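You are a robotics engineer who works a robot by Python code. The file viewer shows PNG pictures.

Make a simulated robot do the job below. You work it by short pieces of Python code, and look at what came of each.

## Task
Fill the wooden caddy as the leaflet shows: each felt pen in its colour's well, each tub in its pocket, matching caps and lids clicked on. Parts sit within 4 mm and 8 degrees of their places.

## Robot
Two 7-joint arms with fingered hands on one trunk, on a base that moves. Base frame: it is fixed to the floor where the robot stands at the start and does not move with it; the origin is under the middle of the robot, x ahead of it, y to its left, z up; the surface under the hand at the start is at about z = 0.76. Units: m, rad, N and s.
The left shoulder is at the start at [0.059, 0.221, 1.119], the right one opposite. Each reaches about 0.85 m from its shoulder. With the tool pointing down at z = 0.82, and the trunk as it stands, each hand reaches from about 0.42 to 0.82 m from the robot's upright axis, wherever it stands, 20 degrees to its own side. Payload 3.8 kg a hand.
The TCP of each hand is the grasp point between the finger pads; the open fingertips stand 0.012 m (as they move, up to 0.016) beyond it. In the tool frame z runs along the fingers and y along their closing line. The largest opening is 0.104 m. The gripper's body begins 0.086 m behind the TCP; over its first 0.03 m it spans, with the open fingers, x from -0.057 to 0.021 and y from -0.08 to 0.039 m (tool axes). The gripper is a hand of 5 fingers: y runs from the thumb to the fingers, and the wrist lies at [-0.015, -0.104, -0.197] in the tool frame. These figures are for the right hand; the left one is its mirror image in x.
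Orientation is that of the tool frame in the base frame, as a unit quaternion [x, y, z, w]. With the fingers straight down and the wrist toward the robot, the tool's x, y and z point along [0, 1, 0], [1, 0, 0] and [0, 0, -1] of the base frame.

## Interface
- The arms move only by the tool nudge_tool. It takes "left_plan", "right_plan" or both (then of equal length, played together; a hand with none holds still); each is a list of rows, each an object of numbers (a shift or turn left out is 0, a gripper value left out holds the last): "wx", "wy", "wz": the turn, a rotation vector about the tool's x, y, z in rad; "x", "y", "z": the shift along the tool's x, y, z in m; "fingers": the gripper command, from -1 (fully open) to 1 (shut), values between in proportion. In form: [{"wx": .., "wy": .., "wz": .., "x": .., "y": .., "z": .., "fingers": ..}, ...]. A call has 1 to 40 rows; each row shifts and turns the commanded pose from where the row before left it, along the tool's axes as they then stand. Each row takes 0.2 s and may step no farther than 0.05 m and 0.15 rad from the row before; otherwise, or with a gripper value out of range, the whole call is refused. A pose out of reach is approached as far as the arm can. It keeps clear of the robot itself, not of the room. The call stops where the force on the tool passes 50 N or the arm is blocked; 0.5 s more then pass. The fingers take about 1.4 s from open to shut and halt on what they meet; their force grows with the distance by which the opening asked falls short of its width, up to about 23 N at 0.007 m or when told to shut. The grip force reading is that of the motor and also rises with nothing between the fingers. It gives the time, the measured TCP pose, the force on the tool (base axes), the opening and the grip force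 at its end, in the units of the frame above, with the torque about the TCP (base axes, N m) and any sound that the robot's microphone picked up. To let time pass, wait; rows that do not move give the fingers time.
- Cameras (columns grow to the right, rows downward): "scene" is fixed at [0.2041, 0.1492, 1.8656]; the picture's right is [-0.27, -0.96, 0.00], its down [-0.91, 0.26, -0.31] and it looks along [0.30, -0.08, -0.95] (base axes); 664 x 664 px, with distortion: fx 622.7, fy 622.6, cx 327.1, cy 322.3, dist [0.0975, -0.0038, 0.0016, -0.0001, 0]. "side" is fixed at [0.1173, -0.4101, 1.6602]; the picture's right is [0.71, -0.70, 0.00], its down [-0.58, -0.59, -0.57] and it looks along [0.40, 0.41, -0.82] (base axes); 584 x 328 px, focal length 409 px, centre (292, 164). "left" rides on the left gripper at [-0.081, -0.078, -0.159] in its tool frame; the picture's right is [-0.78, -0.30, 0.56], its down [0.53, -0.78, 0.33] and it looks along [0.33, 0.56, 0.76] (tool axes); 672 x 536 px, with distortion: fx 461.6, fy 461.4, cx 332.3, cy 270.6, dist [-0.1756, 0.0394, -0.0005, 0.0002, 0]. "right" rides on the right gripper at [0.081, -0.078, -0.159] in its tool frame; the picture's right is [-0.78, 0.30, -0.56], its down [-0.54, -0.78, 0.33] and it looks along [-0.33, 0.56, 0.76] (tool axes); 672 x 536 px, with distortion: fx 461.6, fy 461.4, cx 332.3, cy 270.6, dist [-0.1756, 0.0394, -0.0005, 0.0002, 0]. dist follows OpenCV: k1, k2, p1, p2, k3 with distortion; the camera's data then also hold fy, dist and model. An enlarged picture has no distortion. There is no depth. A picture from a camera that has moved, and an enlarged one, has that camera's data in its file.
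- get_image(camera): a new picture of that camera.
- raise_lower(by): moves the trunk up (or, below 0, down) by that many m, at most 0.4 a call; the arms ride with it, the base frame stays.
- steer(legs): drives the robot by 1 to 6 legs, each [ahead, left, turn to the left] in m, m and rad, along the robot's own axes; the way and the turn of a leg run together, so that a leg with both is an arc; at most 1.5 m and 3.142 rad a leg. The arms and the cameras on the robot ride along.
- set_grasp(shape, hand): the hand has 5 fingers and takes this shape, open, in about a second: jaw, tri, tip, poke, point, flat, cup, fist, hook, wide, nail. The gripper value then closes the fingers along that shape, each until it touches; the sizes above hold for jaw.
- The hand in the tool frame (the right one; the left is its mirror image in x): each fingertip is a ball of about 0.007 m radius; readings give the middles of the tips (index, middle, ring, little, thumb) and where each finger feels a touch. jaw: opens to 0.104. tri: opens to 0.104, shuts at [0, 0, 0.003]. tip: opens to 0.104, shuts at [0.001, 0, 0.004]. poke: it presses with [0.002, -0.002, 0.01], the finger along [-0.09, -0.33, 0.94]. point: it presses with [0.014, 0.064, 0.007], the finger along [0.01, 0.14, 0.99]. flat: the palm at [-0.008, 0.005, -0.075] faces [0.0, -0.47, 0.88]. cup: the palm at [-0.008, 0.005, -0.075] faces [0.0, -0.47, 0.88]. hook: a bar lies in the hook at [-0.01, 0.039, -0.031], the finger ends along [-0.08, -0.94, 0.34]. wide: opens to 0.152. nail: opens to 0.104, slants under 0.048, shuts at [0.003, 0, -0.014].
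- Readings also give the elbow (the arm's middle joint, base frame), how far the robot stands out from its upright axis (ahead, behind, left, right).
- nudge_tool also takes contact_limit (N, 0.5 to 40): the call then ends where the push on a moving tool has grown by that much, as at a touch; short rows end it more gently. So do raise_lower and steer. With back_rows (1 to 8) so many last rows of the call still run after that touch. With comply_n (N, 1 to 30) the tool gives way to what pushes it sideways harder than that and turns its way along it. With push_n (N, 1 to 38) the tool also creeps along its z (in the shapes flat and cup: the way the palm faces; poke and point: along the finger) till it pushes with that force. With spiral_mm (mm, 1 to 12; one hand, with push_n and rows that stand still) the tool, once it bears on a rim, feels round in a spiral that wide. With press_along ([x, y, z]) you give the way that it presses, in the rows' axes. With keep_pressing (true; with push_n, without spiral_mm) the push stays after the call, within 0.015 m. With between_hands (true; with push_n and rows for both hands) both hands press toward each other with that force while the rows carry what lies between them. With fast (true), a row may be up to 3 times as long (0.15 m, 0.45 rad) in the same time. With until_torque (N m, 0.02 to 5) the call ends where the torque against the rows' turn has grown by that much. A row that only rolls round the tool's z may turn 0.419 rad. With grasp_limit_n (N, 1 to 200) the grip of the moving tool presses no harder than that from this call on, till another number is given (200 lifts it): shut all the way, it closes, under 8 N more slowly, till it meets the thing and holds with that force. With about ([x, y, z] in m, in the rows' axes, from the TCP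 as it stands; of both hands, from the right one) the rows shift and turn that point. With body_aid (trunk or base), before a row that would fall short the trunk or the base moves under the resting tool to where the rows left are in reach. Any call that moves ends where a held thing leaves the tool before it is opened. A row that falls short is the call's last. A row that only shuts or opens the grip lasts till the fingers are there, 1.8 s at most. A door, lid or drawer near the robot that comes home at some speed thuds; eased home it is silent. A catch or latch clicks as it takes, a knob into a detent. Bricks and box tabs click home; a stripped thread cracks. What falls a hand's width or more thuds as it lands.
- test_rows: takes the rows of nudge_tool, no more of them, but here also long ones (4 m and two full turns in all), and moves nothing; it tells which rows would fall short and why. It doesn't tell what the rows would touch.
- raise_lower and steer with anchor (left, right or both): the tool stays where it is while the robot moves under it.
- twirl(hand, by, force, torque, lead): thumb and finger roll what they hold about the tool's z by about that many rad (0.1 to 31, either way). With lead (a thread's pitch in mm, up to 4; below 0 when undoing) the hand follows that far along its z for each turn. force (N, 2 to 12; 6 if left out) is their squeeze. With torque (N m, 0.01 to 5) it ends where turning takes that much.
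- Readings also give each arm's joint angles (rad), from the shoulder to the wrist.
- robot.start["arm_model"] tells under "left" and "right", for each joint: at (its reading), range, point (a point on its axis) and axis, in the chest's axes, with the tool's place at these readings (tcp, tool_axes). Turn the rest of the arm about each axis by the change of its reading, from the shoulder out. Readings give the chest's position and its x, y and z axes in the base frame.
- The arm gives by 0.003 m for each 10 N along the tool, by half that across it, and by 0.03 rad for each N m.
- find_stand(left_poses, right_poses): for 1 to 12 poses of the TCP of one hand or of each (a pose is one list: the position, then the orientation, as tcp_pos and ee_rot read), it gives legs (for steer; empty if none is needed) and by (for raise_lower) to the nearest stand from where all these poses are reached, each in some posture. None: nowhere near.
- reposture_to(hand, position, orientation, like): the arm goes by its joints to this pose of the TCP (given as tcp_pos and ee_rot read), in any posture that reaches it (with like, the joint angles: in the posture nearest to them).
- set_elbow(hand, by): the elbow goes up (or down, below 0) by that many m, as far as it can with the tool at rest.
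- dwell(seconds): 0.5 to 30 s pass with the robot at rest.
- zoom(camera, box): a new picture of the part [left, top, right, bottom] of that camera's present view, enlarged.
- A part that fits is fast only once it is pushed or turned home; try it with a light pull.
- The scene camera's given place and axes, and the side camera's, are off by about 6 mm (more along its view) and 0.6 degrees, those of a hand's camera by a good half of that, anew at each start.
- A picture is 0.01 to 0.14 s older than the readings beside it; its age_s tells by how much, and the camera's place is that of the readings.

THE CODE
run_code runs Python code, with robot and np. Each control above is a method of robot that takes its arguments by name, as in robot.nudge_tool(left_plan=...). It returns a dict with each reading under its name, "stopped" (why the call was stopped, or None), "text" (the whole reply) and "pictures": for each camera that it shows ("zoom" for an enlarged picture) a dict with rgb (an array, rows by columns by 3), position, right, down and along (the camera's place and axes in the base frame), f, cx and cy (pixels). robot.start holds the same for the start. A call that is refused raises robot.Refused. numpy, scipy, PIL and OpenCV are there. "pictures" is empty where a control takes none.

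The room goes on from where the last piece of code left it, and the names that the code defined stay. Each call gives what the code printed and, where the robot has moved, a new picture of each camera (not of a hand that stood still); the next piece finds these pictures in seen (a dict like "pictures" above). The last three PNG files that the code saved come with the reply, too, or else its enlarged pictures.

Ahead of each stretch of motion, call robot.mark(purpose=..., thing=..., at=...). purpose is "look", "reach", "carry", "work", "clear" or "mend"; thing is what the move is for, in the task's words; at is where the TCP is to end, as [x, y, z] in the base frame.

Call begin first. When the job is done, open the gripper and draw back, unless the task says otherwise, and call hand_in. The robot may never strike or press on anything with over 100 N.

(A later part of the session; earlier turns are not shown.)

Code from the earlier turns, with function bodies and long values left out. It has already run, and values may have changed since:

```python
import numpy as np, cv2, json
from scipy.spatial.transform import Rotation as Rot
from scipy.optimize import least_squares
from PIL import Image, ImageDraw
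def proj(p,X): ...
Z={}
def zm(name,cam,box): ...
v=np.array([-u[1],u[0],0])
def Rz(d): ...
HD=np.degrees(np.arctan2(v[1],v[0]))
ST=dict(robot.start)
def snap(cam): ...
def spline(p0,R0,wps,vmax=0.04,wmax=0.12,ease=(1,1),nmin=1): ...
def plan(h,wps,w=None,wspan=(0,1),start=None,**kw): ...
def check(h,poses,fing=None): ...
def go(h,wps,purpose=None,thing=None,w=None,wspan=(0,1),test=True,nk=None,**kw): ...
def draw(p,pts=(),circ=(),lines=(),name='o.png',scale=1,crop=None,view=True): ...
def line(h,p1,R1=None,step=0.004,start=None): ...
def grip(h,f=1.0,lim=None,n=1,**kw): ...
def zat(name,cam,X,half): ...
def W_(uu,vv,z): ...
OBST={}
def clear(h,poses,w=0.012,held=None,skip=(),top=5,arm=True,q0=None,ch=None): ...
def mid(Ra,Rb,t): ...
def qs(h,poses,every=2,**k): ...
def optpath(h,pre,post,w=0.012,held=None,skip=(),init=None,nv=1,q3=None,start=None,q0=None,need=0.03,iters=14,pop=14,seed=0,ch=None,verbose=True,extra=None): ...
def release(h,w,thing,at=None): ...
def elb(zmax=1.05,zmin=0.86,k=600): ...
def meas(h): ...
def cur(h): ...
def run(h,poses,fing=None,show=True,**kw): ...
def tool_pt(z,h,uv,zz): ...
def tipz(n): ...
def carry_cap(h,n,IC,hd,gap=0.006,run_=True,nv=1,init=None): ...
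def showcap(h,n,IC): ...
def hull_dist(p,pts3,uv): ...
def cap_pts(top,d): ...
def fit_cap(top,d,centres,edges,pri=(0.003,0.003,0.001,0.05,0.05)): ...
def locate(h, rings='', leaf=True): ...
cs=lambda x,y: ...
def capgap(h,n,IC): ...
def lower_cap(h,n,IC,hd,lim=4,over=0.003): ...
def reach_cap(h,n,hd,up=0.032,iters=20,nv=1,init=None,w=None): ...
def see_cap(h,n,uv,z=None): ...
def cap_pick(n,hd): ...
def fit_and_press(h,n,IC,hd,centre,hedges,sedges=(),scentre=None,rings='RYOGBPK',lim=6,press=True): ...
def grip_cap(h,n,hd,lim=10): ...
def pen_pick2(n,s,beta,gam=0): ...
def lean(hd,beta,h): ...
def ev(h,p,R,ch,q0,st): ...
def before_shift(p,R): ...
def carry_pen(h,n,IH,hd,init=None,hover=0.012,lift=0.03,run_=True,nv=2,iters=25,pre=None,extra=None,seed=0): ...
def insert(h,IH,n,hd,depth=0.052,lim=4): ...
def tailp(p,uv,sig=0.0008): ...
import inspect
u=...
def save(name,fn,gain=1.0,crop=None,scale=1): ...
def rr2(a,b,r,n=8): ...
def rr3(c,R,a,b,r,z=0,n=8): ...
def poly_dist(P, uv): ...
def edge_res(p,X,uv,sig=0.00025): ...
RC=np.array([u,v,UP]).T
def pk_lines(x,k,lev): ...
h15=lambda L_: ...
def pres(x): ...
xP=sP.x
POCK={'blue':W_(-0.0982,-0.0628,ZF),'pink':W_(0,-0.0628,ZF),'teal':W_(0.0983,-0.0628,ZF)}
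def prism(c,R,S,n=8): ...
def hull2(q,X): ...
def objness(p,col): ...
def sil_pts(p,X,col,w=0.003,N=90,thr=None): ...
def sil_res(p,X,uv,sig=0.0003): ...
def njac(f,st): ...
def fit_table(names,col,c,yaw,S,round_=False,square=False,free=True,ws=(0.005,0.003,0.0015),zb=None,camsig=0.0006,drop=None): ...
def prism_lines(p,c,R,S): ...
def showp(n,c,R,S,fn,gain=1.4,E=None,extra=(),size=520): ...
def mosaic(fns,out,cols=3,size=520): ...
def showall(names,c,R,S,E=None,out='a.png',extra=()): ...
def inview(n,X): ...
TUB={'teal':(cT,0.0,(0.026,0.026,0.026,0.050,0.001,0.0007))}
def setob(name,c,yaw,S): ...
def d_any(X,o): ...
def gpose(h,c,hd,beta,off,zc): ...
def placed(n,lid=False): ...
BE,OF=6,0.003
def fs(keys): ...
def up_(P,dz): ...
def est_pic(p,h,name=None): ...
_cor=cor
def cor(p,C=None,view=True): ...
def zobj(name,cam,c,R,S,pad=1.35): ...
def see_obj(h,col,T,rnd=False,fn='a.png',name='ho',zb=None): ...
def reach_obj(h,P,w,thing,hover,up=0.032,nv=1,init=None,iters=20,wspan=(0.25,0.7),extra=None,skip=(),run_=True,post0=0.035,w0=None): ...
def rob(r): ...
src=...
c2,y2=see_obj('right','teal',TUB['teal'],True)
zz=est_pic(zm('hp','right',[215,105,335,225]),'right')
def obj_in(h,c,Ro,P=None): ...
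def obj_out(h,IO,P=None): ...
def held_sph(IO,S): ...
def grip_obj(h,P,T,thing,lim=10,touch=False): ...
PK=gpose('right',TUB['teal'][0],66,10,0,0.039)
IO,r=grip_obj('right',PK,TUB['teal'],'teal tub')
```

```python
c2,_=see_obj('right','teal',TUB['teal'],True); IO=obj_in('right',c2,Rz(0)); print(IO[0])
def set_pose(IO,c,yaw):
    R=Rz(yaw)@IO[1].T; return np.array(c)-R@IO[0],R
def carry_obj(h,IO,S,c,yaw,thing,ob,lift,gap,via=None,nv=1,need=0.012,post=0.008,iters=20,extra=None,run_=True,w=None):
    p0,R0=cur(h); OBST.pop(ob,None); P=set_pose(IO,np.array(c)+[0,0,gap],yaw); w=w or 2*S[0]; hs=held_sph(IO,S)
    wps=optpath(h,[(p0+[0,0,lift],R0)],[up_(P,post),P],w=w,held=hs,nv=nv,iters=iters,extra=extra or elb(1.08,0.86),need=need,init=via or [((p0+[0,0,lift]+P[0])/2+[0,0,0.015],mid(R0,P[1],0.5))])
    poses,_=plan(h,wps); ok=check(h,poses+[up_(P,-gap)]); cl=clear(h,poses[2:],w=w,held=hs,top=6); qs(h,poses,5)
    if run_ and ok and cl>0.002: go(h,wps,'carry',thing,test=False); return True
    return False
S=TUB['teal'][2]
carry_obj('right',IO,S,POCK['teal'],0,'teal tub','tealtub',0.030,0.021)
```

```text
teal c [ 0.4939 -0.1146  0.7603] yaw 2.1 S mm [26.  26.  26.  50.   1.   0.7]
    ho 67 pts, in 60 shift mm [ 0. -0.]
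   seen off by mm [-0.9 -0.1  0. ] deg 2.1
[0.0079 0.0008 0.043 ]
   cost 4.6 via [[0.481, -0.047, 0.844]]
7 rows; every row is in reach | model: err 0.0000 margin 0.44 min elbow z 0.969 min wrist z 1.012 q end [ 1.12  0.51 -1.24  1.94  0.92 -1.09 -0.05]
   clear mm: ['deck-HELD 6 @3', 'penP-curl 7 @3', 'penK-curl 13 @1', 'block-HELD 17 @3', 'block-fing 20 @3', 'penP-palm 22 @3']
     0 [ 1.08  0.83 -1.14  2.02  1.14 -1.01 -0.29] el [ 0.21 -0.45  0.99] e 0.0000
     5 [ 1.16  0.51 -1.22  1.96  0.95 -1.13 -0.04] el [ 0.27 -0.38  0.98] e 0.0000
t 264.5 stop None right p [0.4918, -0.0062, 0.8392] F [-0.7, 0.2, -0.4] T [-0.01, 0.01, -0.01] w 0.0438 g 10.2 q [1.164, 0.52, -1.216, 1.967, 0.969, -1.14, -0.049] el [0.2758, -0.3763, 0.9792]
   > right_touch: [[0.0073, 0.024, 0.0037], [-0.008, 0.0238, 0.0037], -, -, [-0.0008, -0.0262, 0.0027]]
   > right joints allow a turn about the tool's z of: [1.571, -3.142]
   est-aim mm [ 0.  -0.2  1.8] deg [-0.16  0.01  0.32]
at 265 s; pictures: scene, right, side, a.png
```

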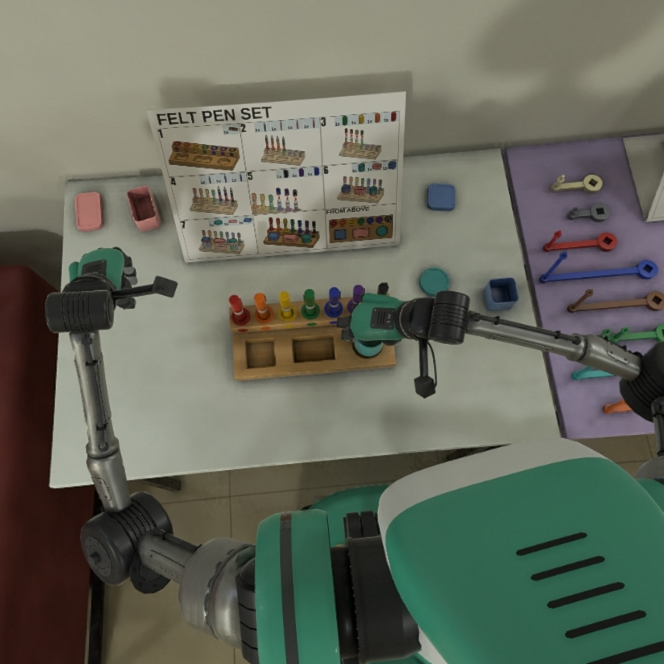

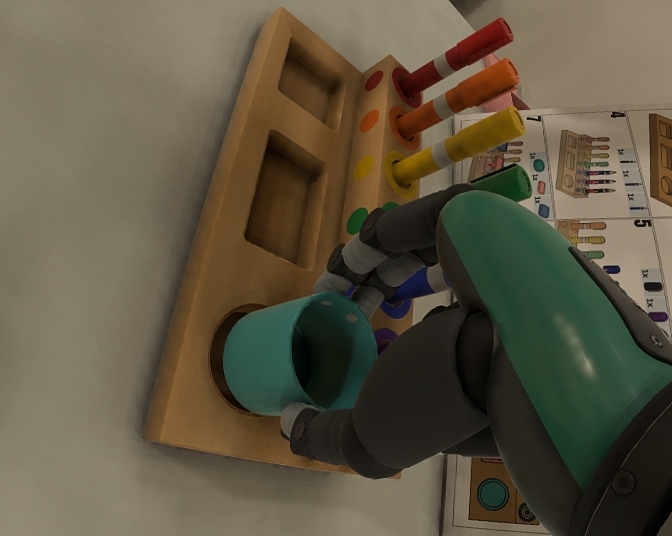

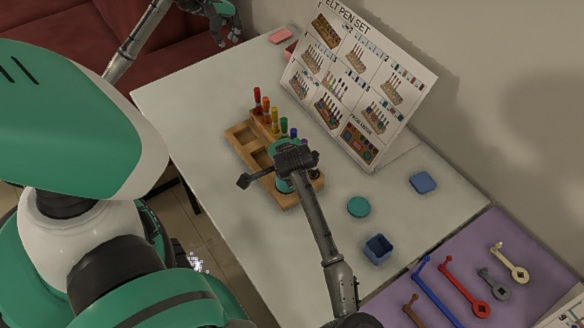

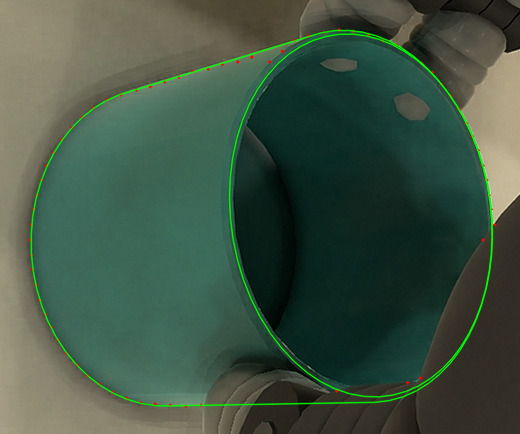

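```python
def fit_held(h,col,IO,S,cams=('H','scene','side'),rnd=False,pri=(0.002,0.002,0.0007,0.04,0.04,0.04),ws=(0.003,0.0018,0.0012),extra=(),out='a.png',fresh=True,minpts=8):
    c0,R0=obj_out(h,IO); names=[]
    for cam in cams:
        n='f_'+cam
        if fresh: zobj(n,h if cam=='H' else cam,c0,R0,S)
        names.append(n)
    m=len(names); x=np.zeros(6+2*m); piv=R0@np.array([0,0,S[3]*0.7])
    def unp(x): dR=Rot.from_rotvec(x[3:6]).as_matrix(); return c0+piv+x[:3]-dR@piv,dR@R0
    def Xof(x,i): c_,R_=unp(x); q=Z[names[i]]; return prism(c_+np.array(q['right'])*x[6+2*i]+np.array(q['down'])*x[7+2*i],R_,S)
    pr=np.r_[pri,sum([[0.0001]*2 if c_=='H' else [0.0004]*2 for c_ in cams],[])]
    if rnd: pr[5]=1e-3
    for w_ in ws:
        E=[sil_pts(Z[n],Xof(x,i),col,w_) for i,n in enumerate(names)]; E=[e if len(e)>=minpts else e[:0] for e in E]
        f=lambda x: np.concatenate([rob(sil_res(Z[n],Xof(x,i),E[i])) for i,n in enumerate(names)]+[x/pr*2])
        x=least_squares(f,x,x_scale=np.r_[[.001]*3,[.03]*3,[.001]*(2*m)],jac=njac(f,np.r_[[1e-4]*3,[3e-3]*3,[1e-4]*(2*m)]),max_nfev=25).x
    c_,R_=unp(x); print('   held fit: shift mm',(x[:3]*1000).round(1),'deg',np.degrees(x[3:6]).round(1),[(n,len(e),int((np.abs(sil_res(Z[n],Xof(x,i),e))<1.5).sum()),(x[6+2*i:8+2*i]*1000).round(1).tolist()) for i,(n,e) in enumerate(zip(names,E))])
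    showall(names,c_,R_,S,E,out=out,extra=extra); return obj_in(h,c_,R_)
def rel(h,IO,c,yaw):
    c_,R_=obj_out(h,IO); e=c_-c; print('   rel. to place: u,v,z mm',(np.array([e@u,e@v,e[2]])*1000).round(1),'tilt u,v, yaw deg',np.degrees(RC.T@Rot.from_matrix(R_@Rz(yaw).T).as_rotvec()).round(1))
locate('right','ROY')
IO=fit_held('right','teal',IO,S,rnd=True,extra=[pk_lines(xP,2,'o')]); rel('right',IO,POCK['teal'],0)
Image.open('a.png').save('a.png')
```

```text
left [ 2.4 -1.5 -6.3] [ 0.09 -0.17  0.22] +- [0.4 0.4 0.5]
right [ 1.9 -1.2 -2.7] [-0.39 -0.49  0.21] +- [0.4 0.4 0.5]
n 505 median mm 0.08 bad [('tG', 'side', 1.8), ('lB', 'right', 1.7), ('tP', 'scene', 1.3), ('tY', 'left', 1.5), ('lT', 'right', 1.9), ('L32', 'right', 1.9)] tool []
view corr max mm 1.0
table z 0.7603 well top 0.8172 HD -9.45
   located with 6 leaf pts [] rings; TCP-reading mm [ 0.3 -0.6 -0.3]
   held fit: shift mm [-0.8 -1.3 -0.2] deg [0.6 0.3 0. ] [('f_H', 64, 57, [-0.0, 0.0]), ('f_scene', 43, 37, [-0.2, -0.1]), ('f_side', 38, 37, [-0.2, 0.1])]
   rel. to place: u,v,z mm [ 2.1 -0.3 23.6] tilt u,v, yaw deg [-0.4  0.3  0.5]
at 265 s; pictures: _m1.png, _m2.png, a.png
```

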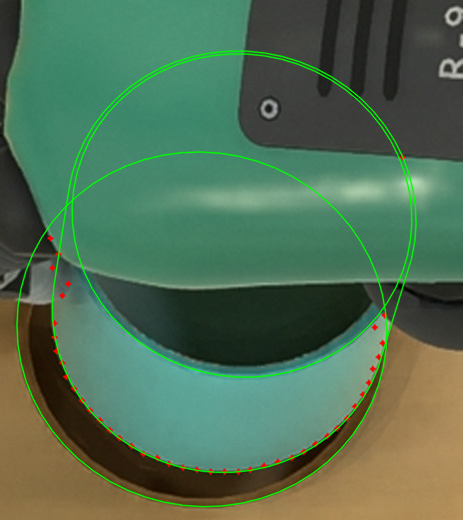

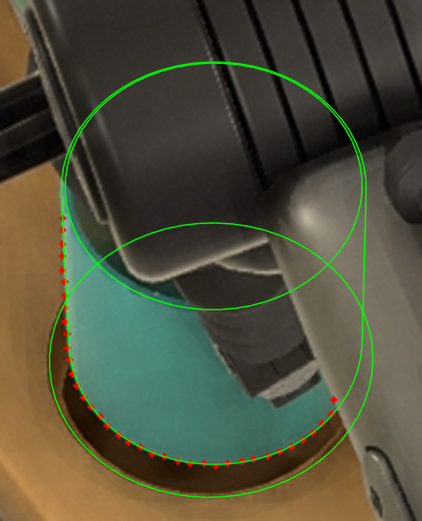

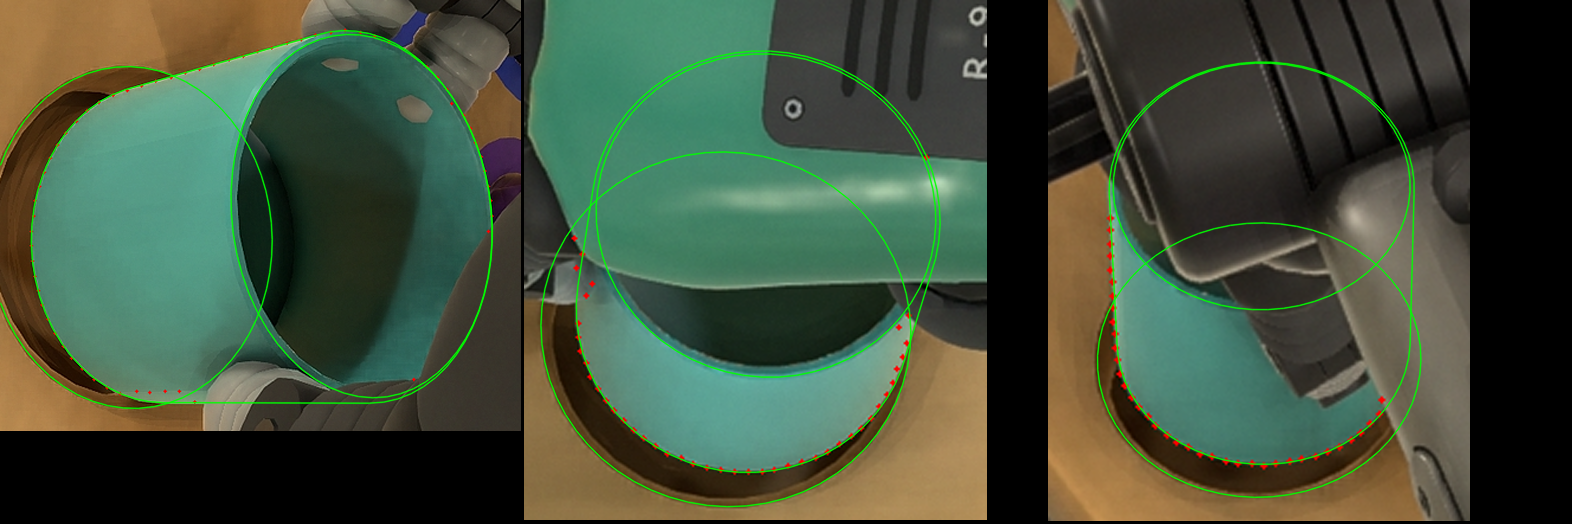

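```python
def lower_obj(h,IO,c,yaw,thing,align,over=0.003,lim=4,step=0.004,purpose='carry'):
    c0,R0o=obj_out(h,IO); P1=set_pose(IO,np.array(c)+[0,0,align],yaw); p0,R0=cur(h)
    k=max(2,int(np.ceil(max(np.linalg.norm(P1[0]-p0)/step,Rot.from_matrix(R0.T@P1[1]).magnitude()/0.03)))); poses=[]
    for t_ in np.linspace(0,1,k+1)[1:]:
        R=mid(R0,P1[1],t_); a_=c0+(np.array(c)+[0,0,align]-c0)*np.array([t_,t_,t_*t_]); poses.append((a_-R@IO[0],R))
    poses+=line(h,P1[0]-[0,0,align+over],P1[1],step,start=P1)
    robot.mark(purpose=purpose,thing=thing,at=[round(float(x),4) for x in P1[0]-[0,0,align]])
    r=run(h,poses,contact_limit=lim); rel(h,IO,c,yaw); return r
r=lower_obj('right',IO,POCK['teal'],0,'teal tub',0.018,over=0.004)
IO2=fit_held('right','teal',IO,S,rnd=True,extra=[pk_lines(xP,2,'o')]); rel('right',IO2,POCK['teal'],0)
```

```text
t 266.8 stop stopped in row 8 (right hand): the force on the tool changed by as much as was asked; the commanded pose now lies on the row's line, as far along as the tool got right p [0.4908, -0.0036, 0.8153] F [0.4, -0.2, 0.5] T [0.03, -0.03, 0.0] w 0.0442 g 9.8 q [1.124, 0.513, -1.244, 1.944, 0.906, -1.098, -0.045] el [0.2688, -0.3711, 0.9677]
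   > right_touch: [[0.0075, 0.0245, 0.004], [-0.0079, 0.0239, 0.0047], -, -, [-0.0017, -0.0263, 0.003]]
   > right joints allow a turn about the tool's z of: [1.745, -3.142]
   > stopped in row 8 (right hand): the force on the tool changed by as much as was asked; the commanded pose now lies on the row's line, as far along as the tool got
   est-aim mm [-0.8  0.5  3.9] deg [ 0.2  -0.09  0.  ]
   rel. to place: u,v,z mm [-0.5 -0.9 -0.1] tilt u,v, yaw deg [0.1 0.2 0. ]
   held fit: shift mm [ 1.9 -0.1 -0.3] deg [-2.5 -4.3 -0. ] [('f_H', 38, 23, [-0.0, -0.0]), ('f_scene', 32, 25, [0.1, -0.6]), ('f_side', 13, 1, [-0.2, 0.0])]
   rel. to place: u,v,z mm [ 0.4  3.9 -0.3] tilt u,v, yaw deg [ 4.7 -1.6  0. ]
at 267 s; pictures: scene, right, side, _m1.png, _m2.png, a.png
```

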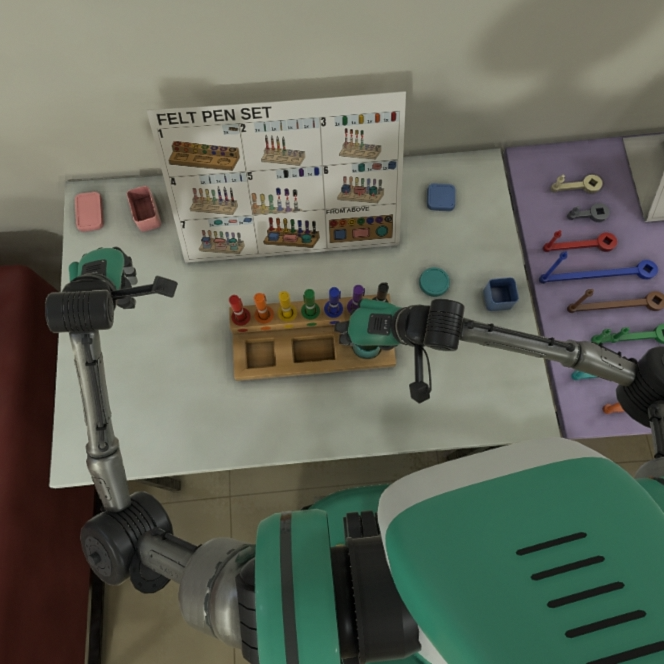

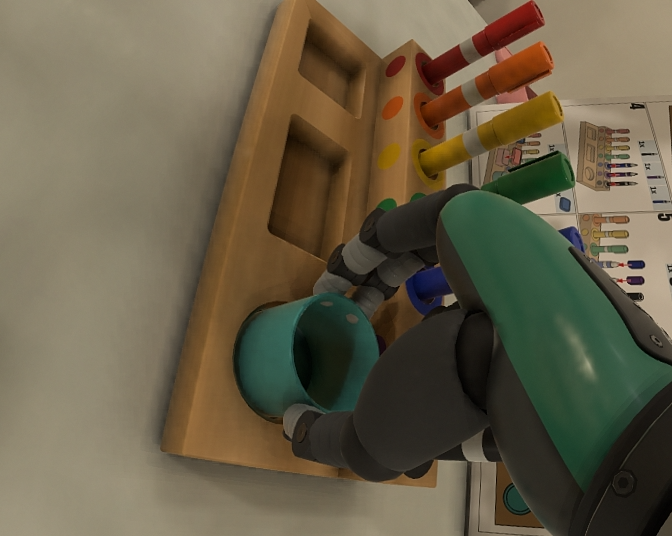

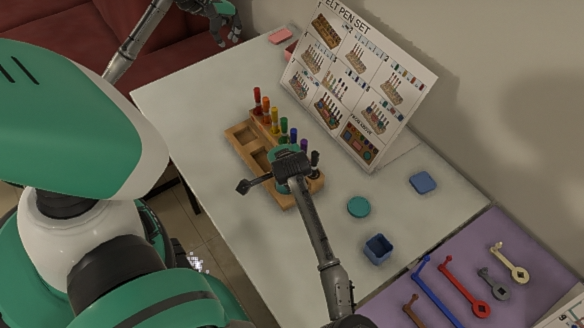

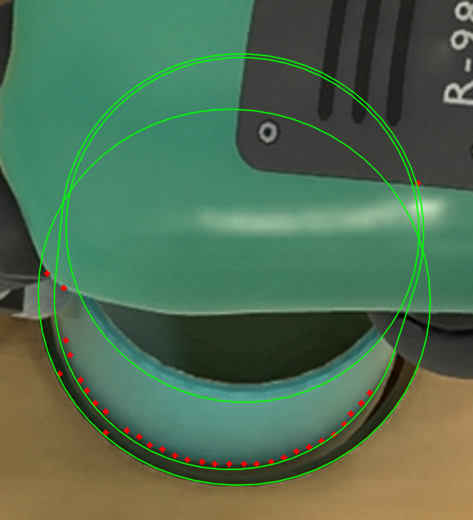

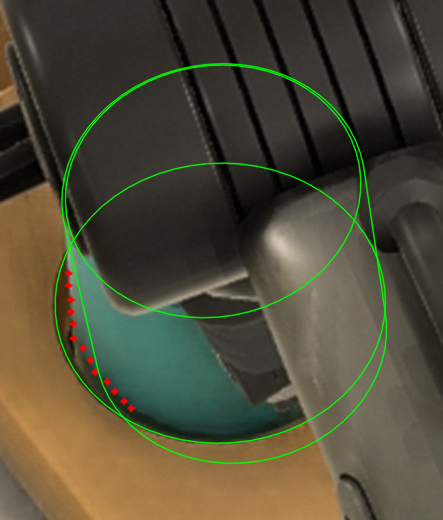

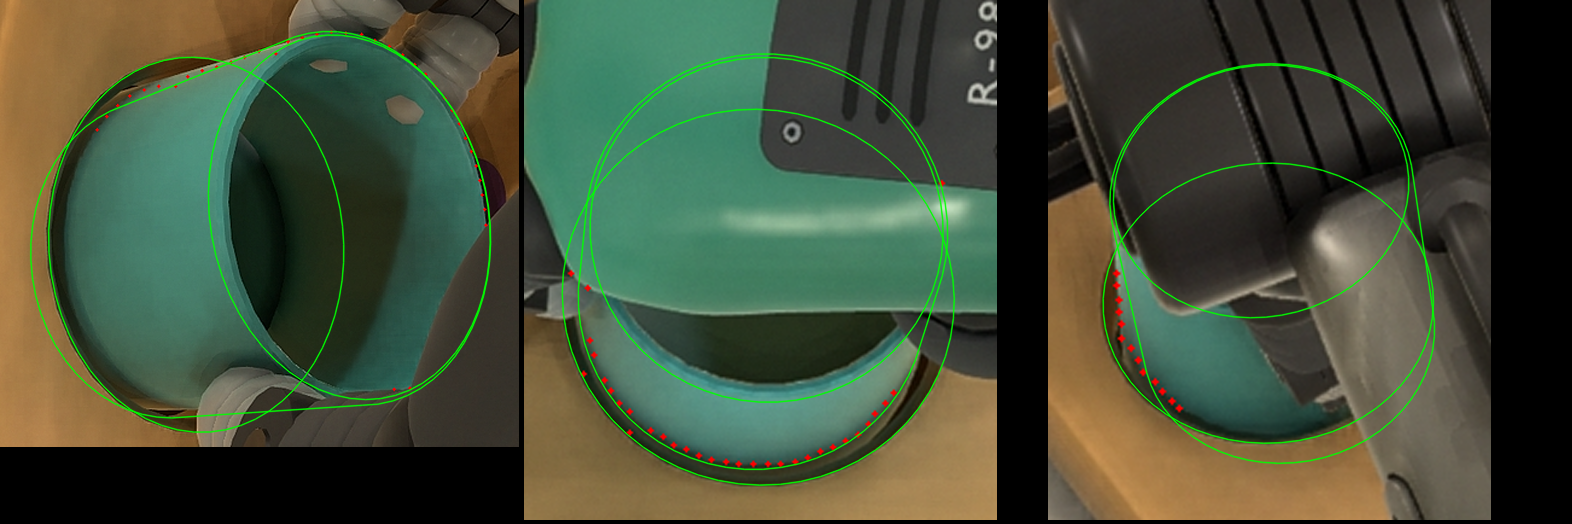

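```python
def showall(names,c,R,S,E=None,out='a.png',extra=()):
    import os
    for i,n in enumerate(names): showp(n,c,R,S,'/tmp/_m%d.bmp'%i,E=None if E is None else E[i],extra=extra)
    mosaic(['/tmp/_m%d.bmp'%i for i in range(len(names))],out)
release('right',0.062,'teal tub'); setob('tealtub',POCK['teal'],0,TUB['teal'][2])
PK=gpose('right',TUB['blue'][0],TUB['blue'][1]+90,BE,OF,0.034)
if reach_obj('right',PK,0.066,'blue tub',0.027,up=0.026,wspan=(0.35,0.8),post0=0.02,skip=('bluetub',)):
    c2,y2=see_obj('right','blue',TUB['blue'])
    z=zat('chk','scene',POCK['teal']+[0,0,0.03],56); showp('chk',POCK['teal'],Rz(0),TUB['teal'][2],'b.png')
```

```text
opened 0.0612 None None
   cost 13.6 via [[0.458, -0.077, 0.865]]
12 rows; every row is in reach | model: err 0.0000 margin 0.43 min elbow z 0.974 min wrist z 0.996 q end [ 1.05  0.98 -1.    1.61  1.74 -1.17 -1.18]
   clear mm: ['tealtub-thumb 3 @0', 'tealtub-fing 6 @0', 'penP-curl 7 @0']
   clear mm: ['bluetub-fing 14 @7', 'bluetub-thumb 15 @7', 'tealtub-fing 35 @0', 'penK-curl 44 @0']
   clear mm: ['table-fing 23 @0', 'table-thumb 24 @0', 'teallid-fing 52 @0', 'table-curl 68 @0']
     0 [ 1.14  0.51 -1.23  1.96  0.93 -1.12 -0.04] el [ 0.27 -0.38  0.97] e 0.0000
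     5 [ 1.13  0.95 -1.03  2.    1.56 -1.14 -0.69] el [ 0.2  -0.47  1.02] e 0.0000
     10 [ 1.09  0.99 -0.98  1.65  1.76 -1.21 -1.14] el [ 0.18 -0.47  1.02] e 0.0000
t 271.2 stop None right p [0.5174, -0.2758, 0.824] F [0.8, 0.3, -0.1] T [0.01, -0.02, 0.01] w 0.0651 g 0.0 q [1.059, 0.995, -0.956, 1.651, 1.749, -1.211, -1.141] el [0.1791, -0.4773, 1.016]
   > right joints allow a turn about the tool's z of: [3.491, -2.269]
   est-aim mm [-2.  -1.4 -1. ] deg [ 0.14  0.09 -0.22]
blue c [ 0.5239 -0.2741  0.7603] yaw -9.7 S mm [25.  25.   9.  42.   1.   0.7]
    ho 90 pts, in 59 shift mm [ 0. -0.]
   seen off by mm [0.6 0.6 0. ] deg -0.3
at 271 s; pictures: scene, right, side, a.png, b.png
```

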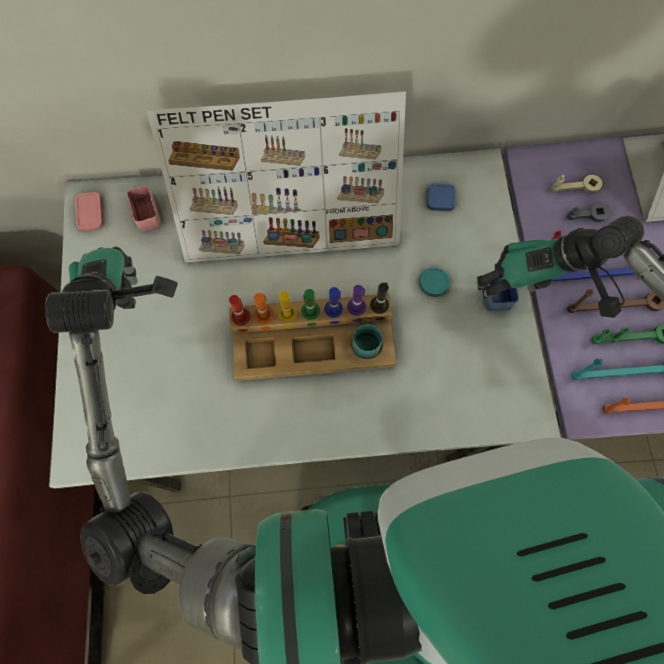

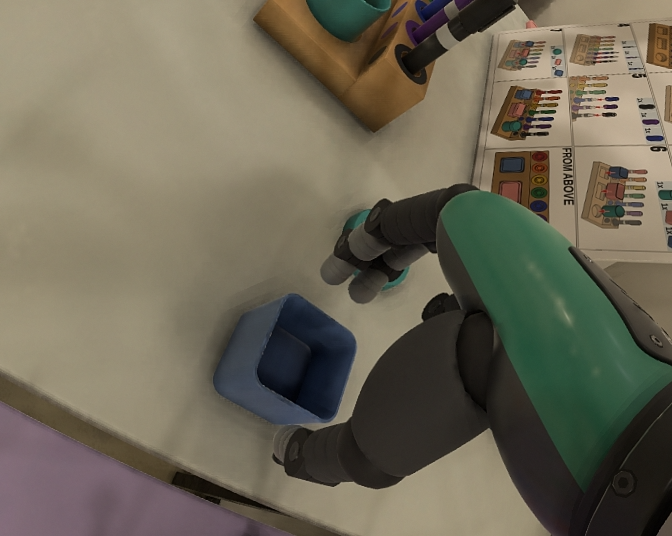

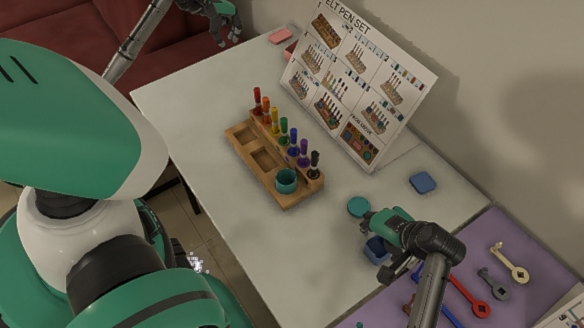

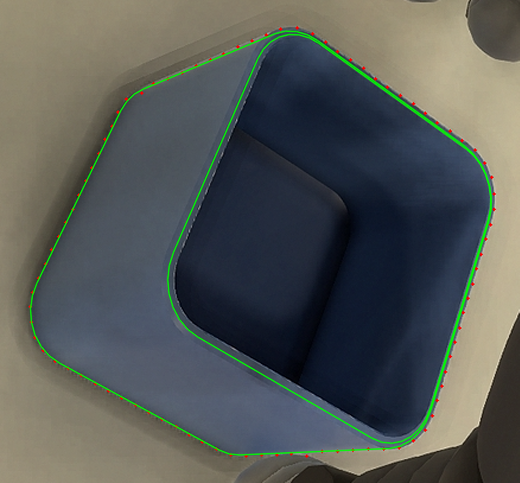

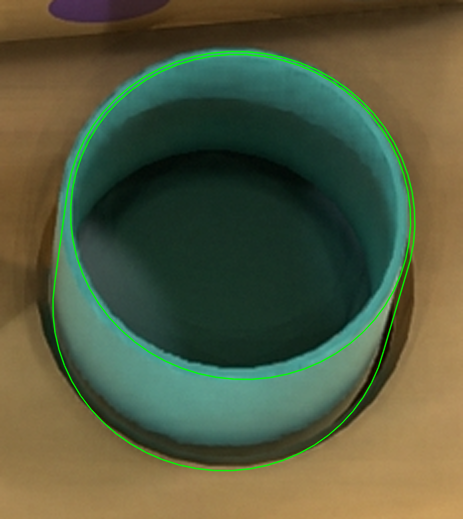

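```python
TUB['blue']=(0.5*(c2+TUB['blue'][0]),-9.5,TUB['blue'][2]); S=TUB['blue'][2]
PK=gpose('right',TUB['blue'][0],TUB['blue'][1]+90,BE,OF,0.034)
IO,r=grip_obj('right',PK,TUB['blue'],'blue tub'); print(IO[0])
c2,y2=see_obj('right','blue',TUB['blue']); IO=obj_in('right',c2,Rz(y2)); print(IO[0])
R0=cur('right')[1]
via=[(W_(0.19,-0.085,0.885),R0),(W_(0.04,-0.08,0.885),R0)]
carry_obj('right',IO,S,POCK['blue'],HD,'blue tub','bluetub',0.02,0.022,via=via,need=0.02,post=0.015,run_=False)
```

```text
t 272.6 stop None right p [0.5216, -0.2719, 0.7972] F [0.1, 1.2, -0.7] T [0.0, 0.01, 0.04] w 0.0651 g 0.1 q [1.028, 0.96, -0.97, 1.609, 1.723, -1.176, -1.173] el [0.1822, -0.4665, 1.0068]
   > right joints allow a turn about the tool's z of: [2.618, -2.269]
   est-aim mm [ 0.6  0.8 -0.5] deg [ 0.03  0.06 -0.07]
t 273.9 stop None right p [0.5216, -0.2721, 0.7976] F [0.0, 0.0, 0.0] T [-0.01, -0.03, 0.03] w 0.0456 g 9.8 q [1.028, 0.96, -0.97, 1.611, 1.723, -1.176, -1.173] el [0.1822, -0.4665, 1.0068]
   > left_mean force: [0.03, -0.07, -0.22]
   > right_mean force: [0.22, 0.05, -0.09]
   > right_touch: [[0.0091, 0.0236, 0.0038], [-0.0079, 0.024, 0.0037], -, -, [-0.0001, -0.0258, 0.0025]]
   > right joints allow a turn about the tool's z of: [2.618, -2.269]
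   tips [[0.0088, 0.0287, 0.0045], [-0.0074, 0.0295, 0.004], [-0.0253, -0.0073, -0.0565], [-0.036, -0.0083, -0.063], [-0.0003, -0.0318, 0.0039]]
[ 0.0009 -0.0009  0.0376]
blue c [ 0.5226 -0.2729  0.7603] yaw -8.9 S mm [25.  25.   9.  42.   1.   0.7]
    ho 60 pts, in 53 shift mm [ 0. -0.]
   seen off by mm [-1.   1.4  0. ] deg 0.6
[0.0022 0.0003 0.0375]
   cost 16.8 via [[0.455, -0.092, 0.885], [0.484, 0.055, 0.885]]
17 rows; every row is in reach | model: err 0.0000 margin 0.27 min elbow z 0.992 min wrist z 1.007 q end [ 1.27 -0.13 -1.34  1.22  1.13 -1.01 -0.34]
   clear mm: ['deck-HELD 7 @13', 'penR-curl 9 @13', 'penO-curl 11 @13', 'penR-palm 17 @13', 'block-HELD 17 @12', 'tealtub-HELD 26 @5']
     0 [ 1.05  0.97 -0.96  1.63  1.73 -1.2  -1.15] el [ 0.18 -0.47  1.01] e 0.0000
     5 [ 1.15  0.89 -1.02  2.06  1.53 -1.19 -0.57] el [ 0.21 -0.46  1.02] e 0.0000
     10 [ 1.3   0.29 -1.21  1.76  1.23 -1.2  -0.25] el [ 0.32 -0.32  1.  ] e 0.0000
     15 [ 1.3  -0.13 -1.32  1.25  1.14 -1.05 -0.32] el [ 0.34 -0.2   1.  ] e 0.0000
at 274 s; pictures: scene, right, side, a.png
```

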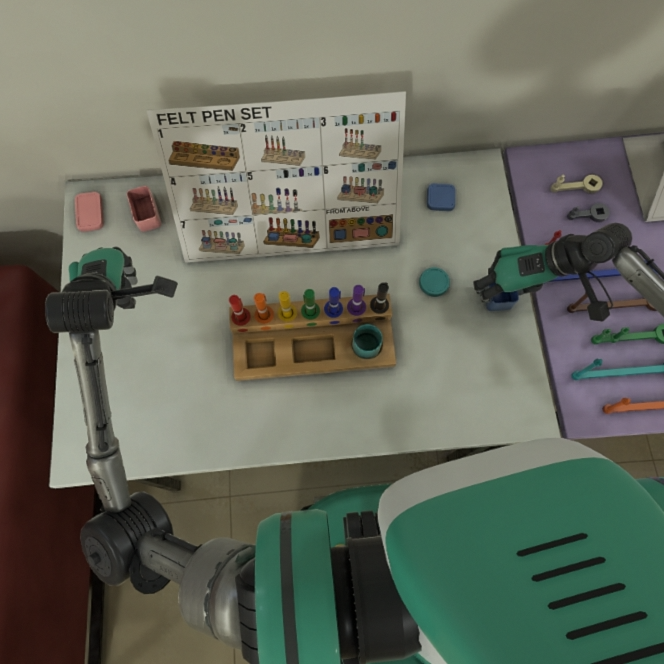

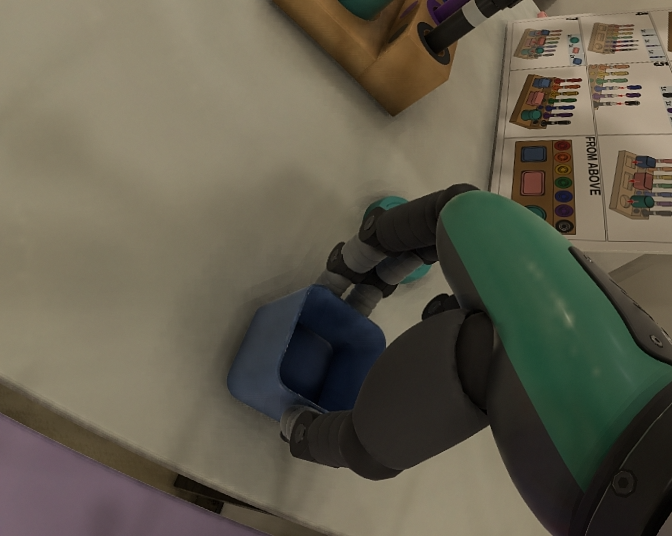

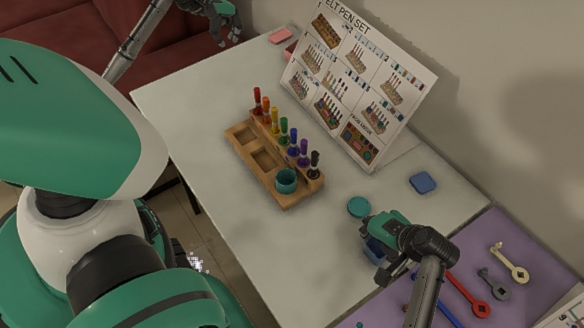

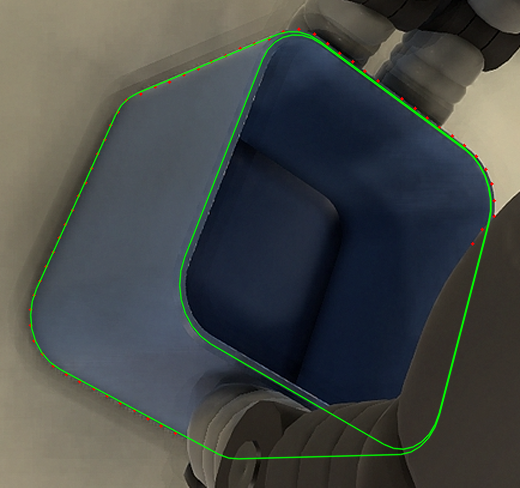

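```python
if carry_obj('right',IO,S,POCK['blue'],HD,'blue tub','bluetub',0.02,0.022,via=via,need=0.02,post=0.015):
    locate('right','RO')
    IO=fit_held('right','blue',IO,S,extra=[pk_lines(xP,0,'o')]); rel('right',IO,POCK['blue'],HD)
```

```text
cost 16.8 via [[0.455, -0.092, 0.885], [0.484, 0.055, 0.885]]
17 rows; every row is in reach | model: err 0.0000 margin 0.27 min elbow z 0.992 min wrist z 1.007 q end [ 1.27 -0.13 -1.34  1.22  1.13 -1.01 -0.34]
   clear mm: ['deck-HELD 7 @13', 'penR-curl 9 @13', 'penO-curl 11 @13', 'penR-palm 17 @13', 'block-HELD 17 @12', 'tealtub-HELD 26 @5']
     0 [ 1.05  0.97 -0.96  1.63  1.73 -1.2  -1.15] el [ 0.18 -0.47  1.01] e 0.0000
     5 [ 1.15  0.89 -1.02  2.06  1.53 -1.19 -0.57] el [ 0.21 -0.46  1.02] e 0.0000
     10 [ 1.3   0.29 -1.21  1.76  1.23 -1.2  -0.25] el [ 0.32 -0.32  1.  ] e 0.0000
     15 [ 1.3  -0.13 -1.32  1.25  1.14 -1.05 -0.32] el [ 0.34 -0.2   1.  ] e 0.0000
t 277.5 stop None right p [0.5217, 0.1894, 0.8311] F [-0.6, -0.4, -1.0] T [0.02, 0.01, 0.04] w 0.044 g 9.8 q [1.422, -0.105, -1.461, 1.258, 1.272, -0.953, -0.262] el [0.3468, -0.2077, 1.0268]
   > right_touch: [[0.0084, 0.0242, 0.0037], [-0.0096, 0.0246, 0.0043], -, -, [0.0, -0.0251, 0.0031]]
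   > right joints allow a turn about the tool's z of: [1.571, -0.698]
   est-aim mm [-0.5  0.5  0.2] deg [-0.16 -0.12 -0.  ]
left [ 2.4 -1.5 -6.3] [ 0.09 -0.17  0.22] +- [0.4 0.4 0.5]
right [ 1.9 -1.2 -2.7] [-0.39 -0.49  0.21] +- [0.4 0.4 0.5]
n 505 median mm 0.08 bad [('tG', 'side', 1.8), ('lB', 'right', 1.7), ('tP', 'scene', 1.3), ('tY', 'left', 1.5), ('lT', 'right', 1.9), ('L32', 'right', 1.9)] tool []
view corr max mm 1.0
table z 0.7603 well top 0.8172 HD -9.45
   located with 0 leaf pts [] rings; TCP-reading mm [0. 0. 0.]
   held fit: shift mm [-0.3 -2.  -0.3] deg [ 0.4  1.1 -0.8] [('f_H', 52, 50, [-0.0, 0.1]), ('f_scene', 34, 31, [-0.5, 0.2]), ('f_side', 72, 71, [-0.5, -0.1])]
   rel. to place: u,v,z mm [ 1.6 -1.2 21.9] tilt u,v, yaw deg [-1.   0.  -0.8]
at 278 s; pictures: scene, right, side, a.png
```

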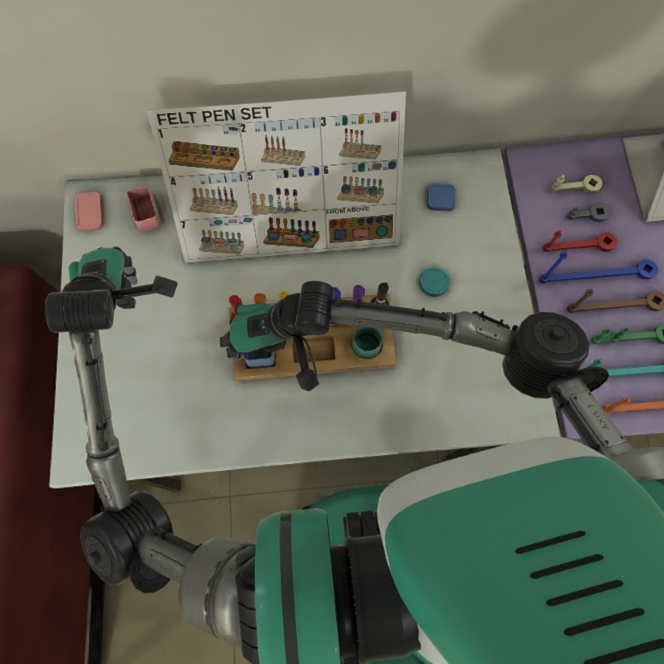

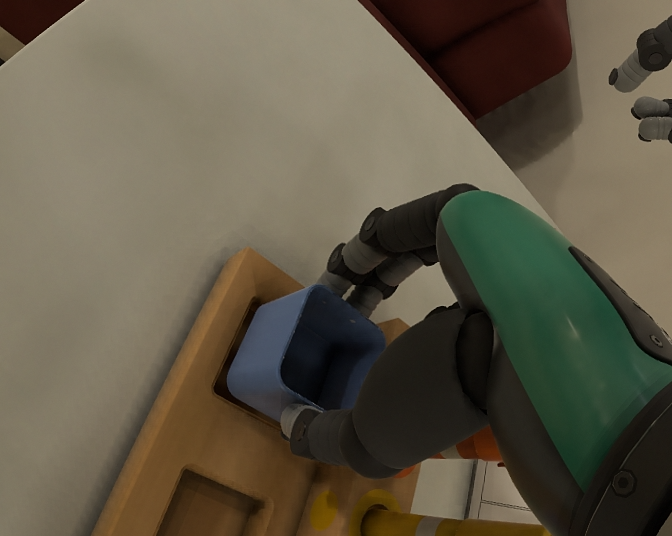

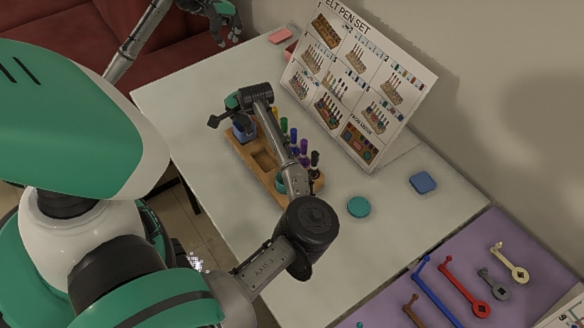

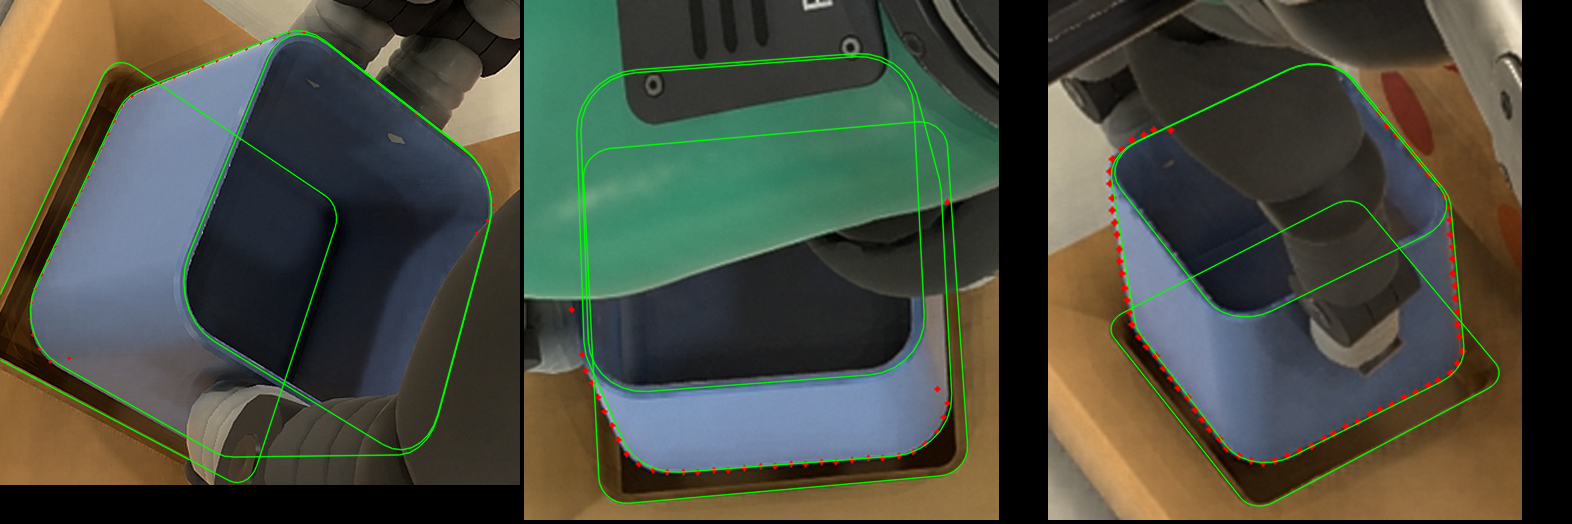

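```python
c_,R_=obj_out('right',IO); IO=obj_in('right',c_-u*0.0006,R_)
P=set_pose(IO,POCK['blue']-[0,0,0.004],HD); ps=line('right',P[0],P[1],0.005)
if check('right',ps) and clear('right',ps,w=0.05)>0.002:
    r=lower_obj('right',IO,POCK['blue'],HD,'blue tub',0.018,over=0.004)
    c_,R_=obj_out('right',IO)
    for cam in ('right','scene','side'): zobj('f_'+cam,cam,c_,R_,S)
    showall(['f_right','f_scene','f_side'],POCK['blue'],Rz(HD),S)
```

```text
6 rows; every row is in reach | model: err 0.0000 margin 0.29 min elbow z 1.018 min wrist z 1.003 q end [ 1.39 -0.12 -1.49  1.22  1.25 -0.91 -0.3 ]
   clear mm: ['deck-fing 4 @5', 'deck-thumb 5 @5', 'penR-curl 10 @0', 'penR-palm 10 @5', 'penO-curl 12 @0']
t 279.9 stop stopped in row 8 (right hand): the force on the tool changed by as much as was asked; the commanded pose now lies on the row's line, as far along as the tool got right p [0.5233, 0.1893, 0.8083] F [0.4, 0.6, 0.7] T [-0.04, 0.01, 0.01] w 0.044 g 10.0 q [1.428, -0.115, -1.531, 1.222, 1.293, -0.883, -0.284] el [0.3482, -0.2055, 1.0282]
   > right_touch: [[0.0091, 0.0242, 0.0034], [-0.0093, 0.0234, 0.0032], -, -, [-0.0003, -0.0258, 0.0035]]
   > right joints allow a turn about the tool's z of: [1.571, -0.698]
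   > stopped in row 8 (right hand): the force on the tool changed by as much as was asked; the commanded pose now lies on the row's line, as far along as the tool got
   est-aim mm [ 0.4 -0.5  3.1] deg [-0.03 -0.03 -0.05]
   rel. to place: u,v,z mm [ 0.4  0.5 -0.9] tilt u,v, yaw deg [ 0. -0. -0.]
at 280 s; pictures: scene, right, side, a.png
```

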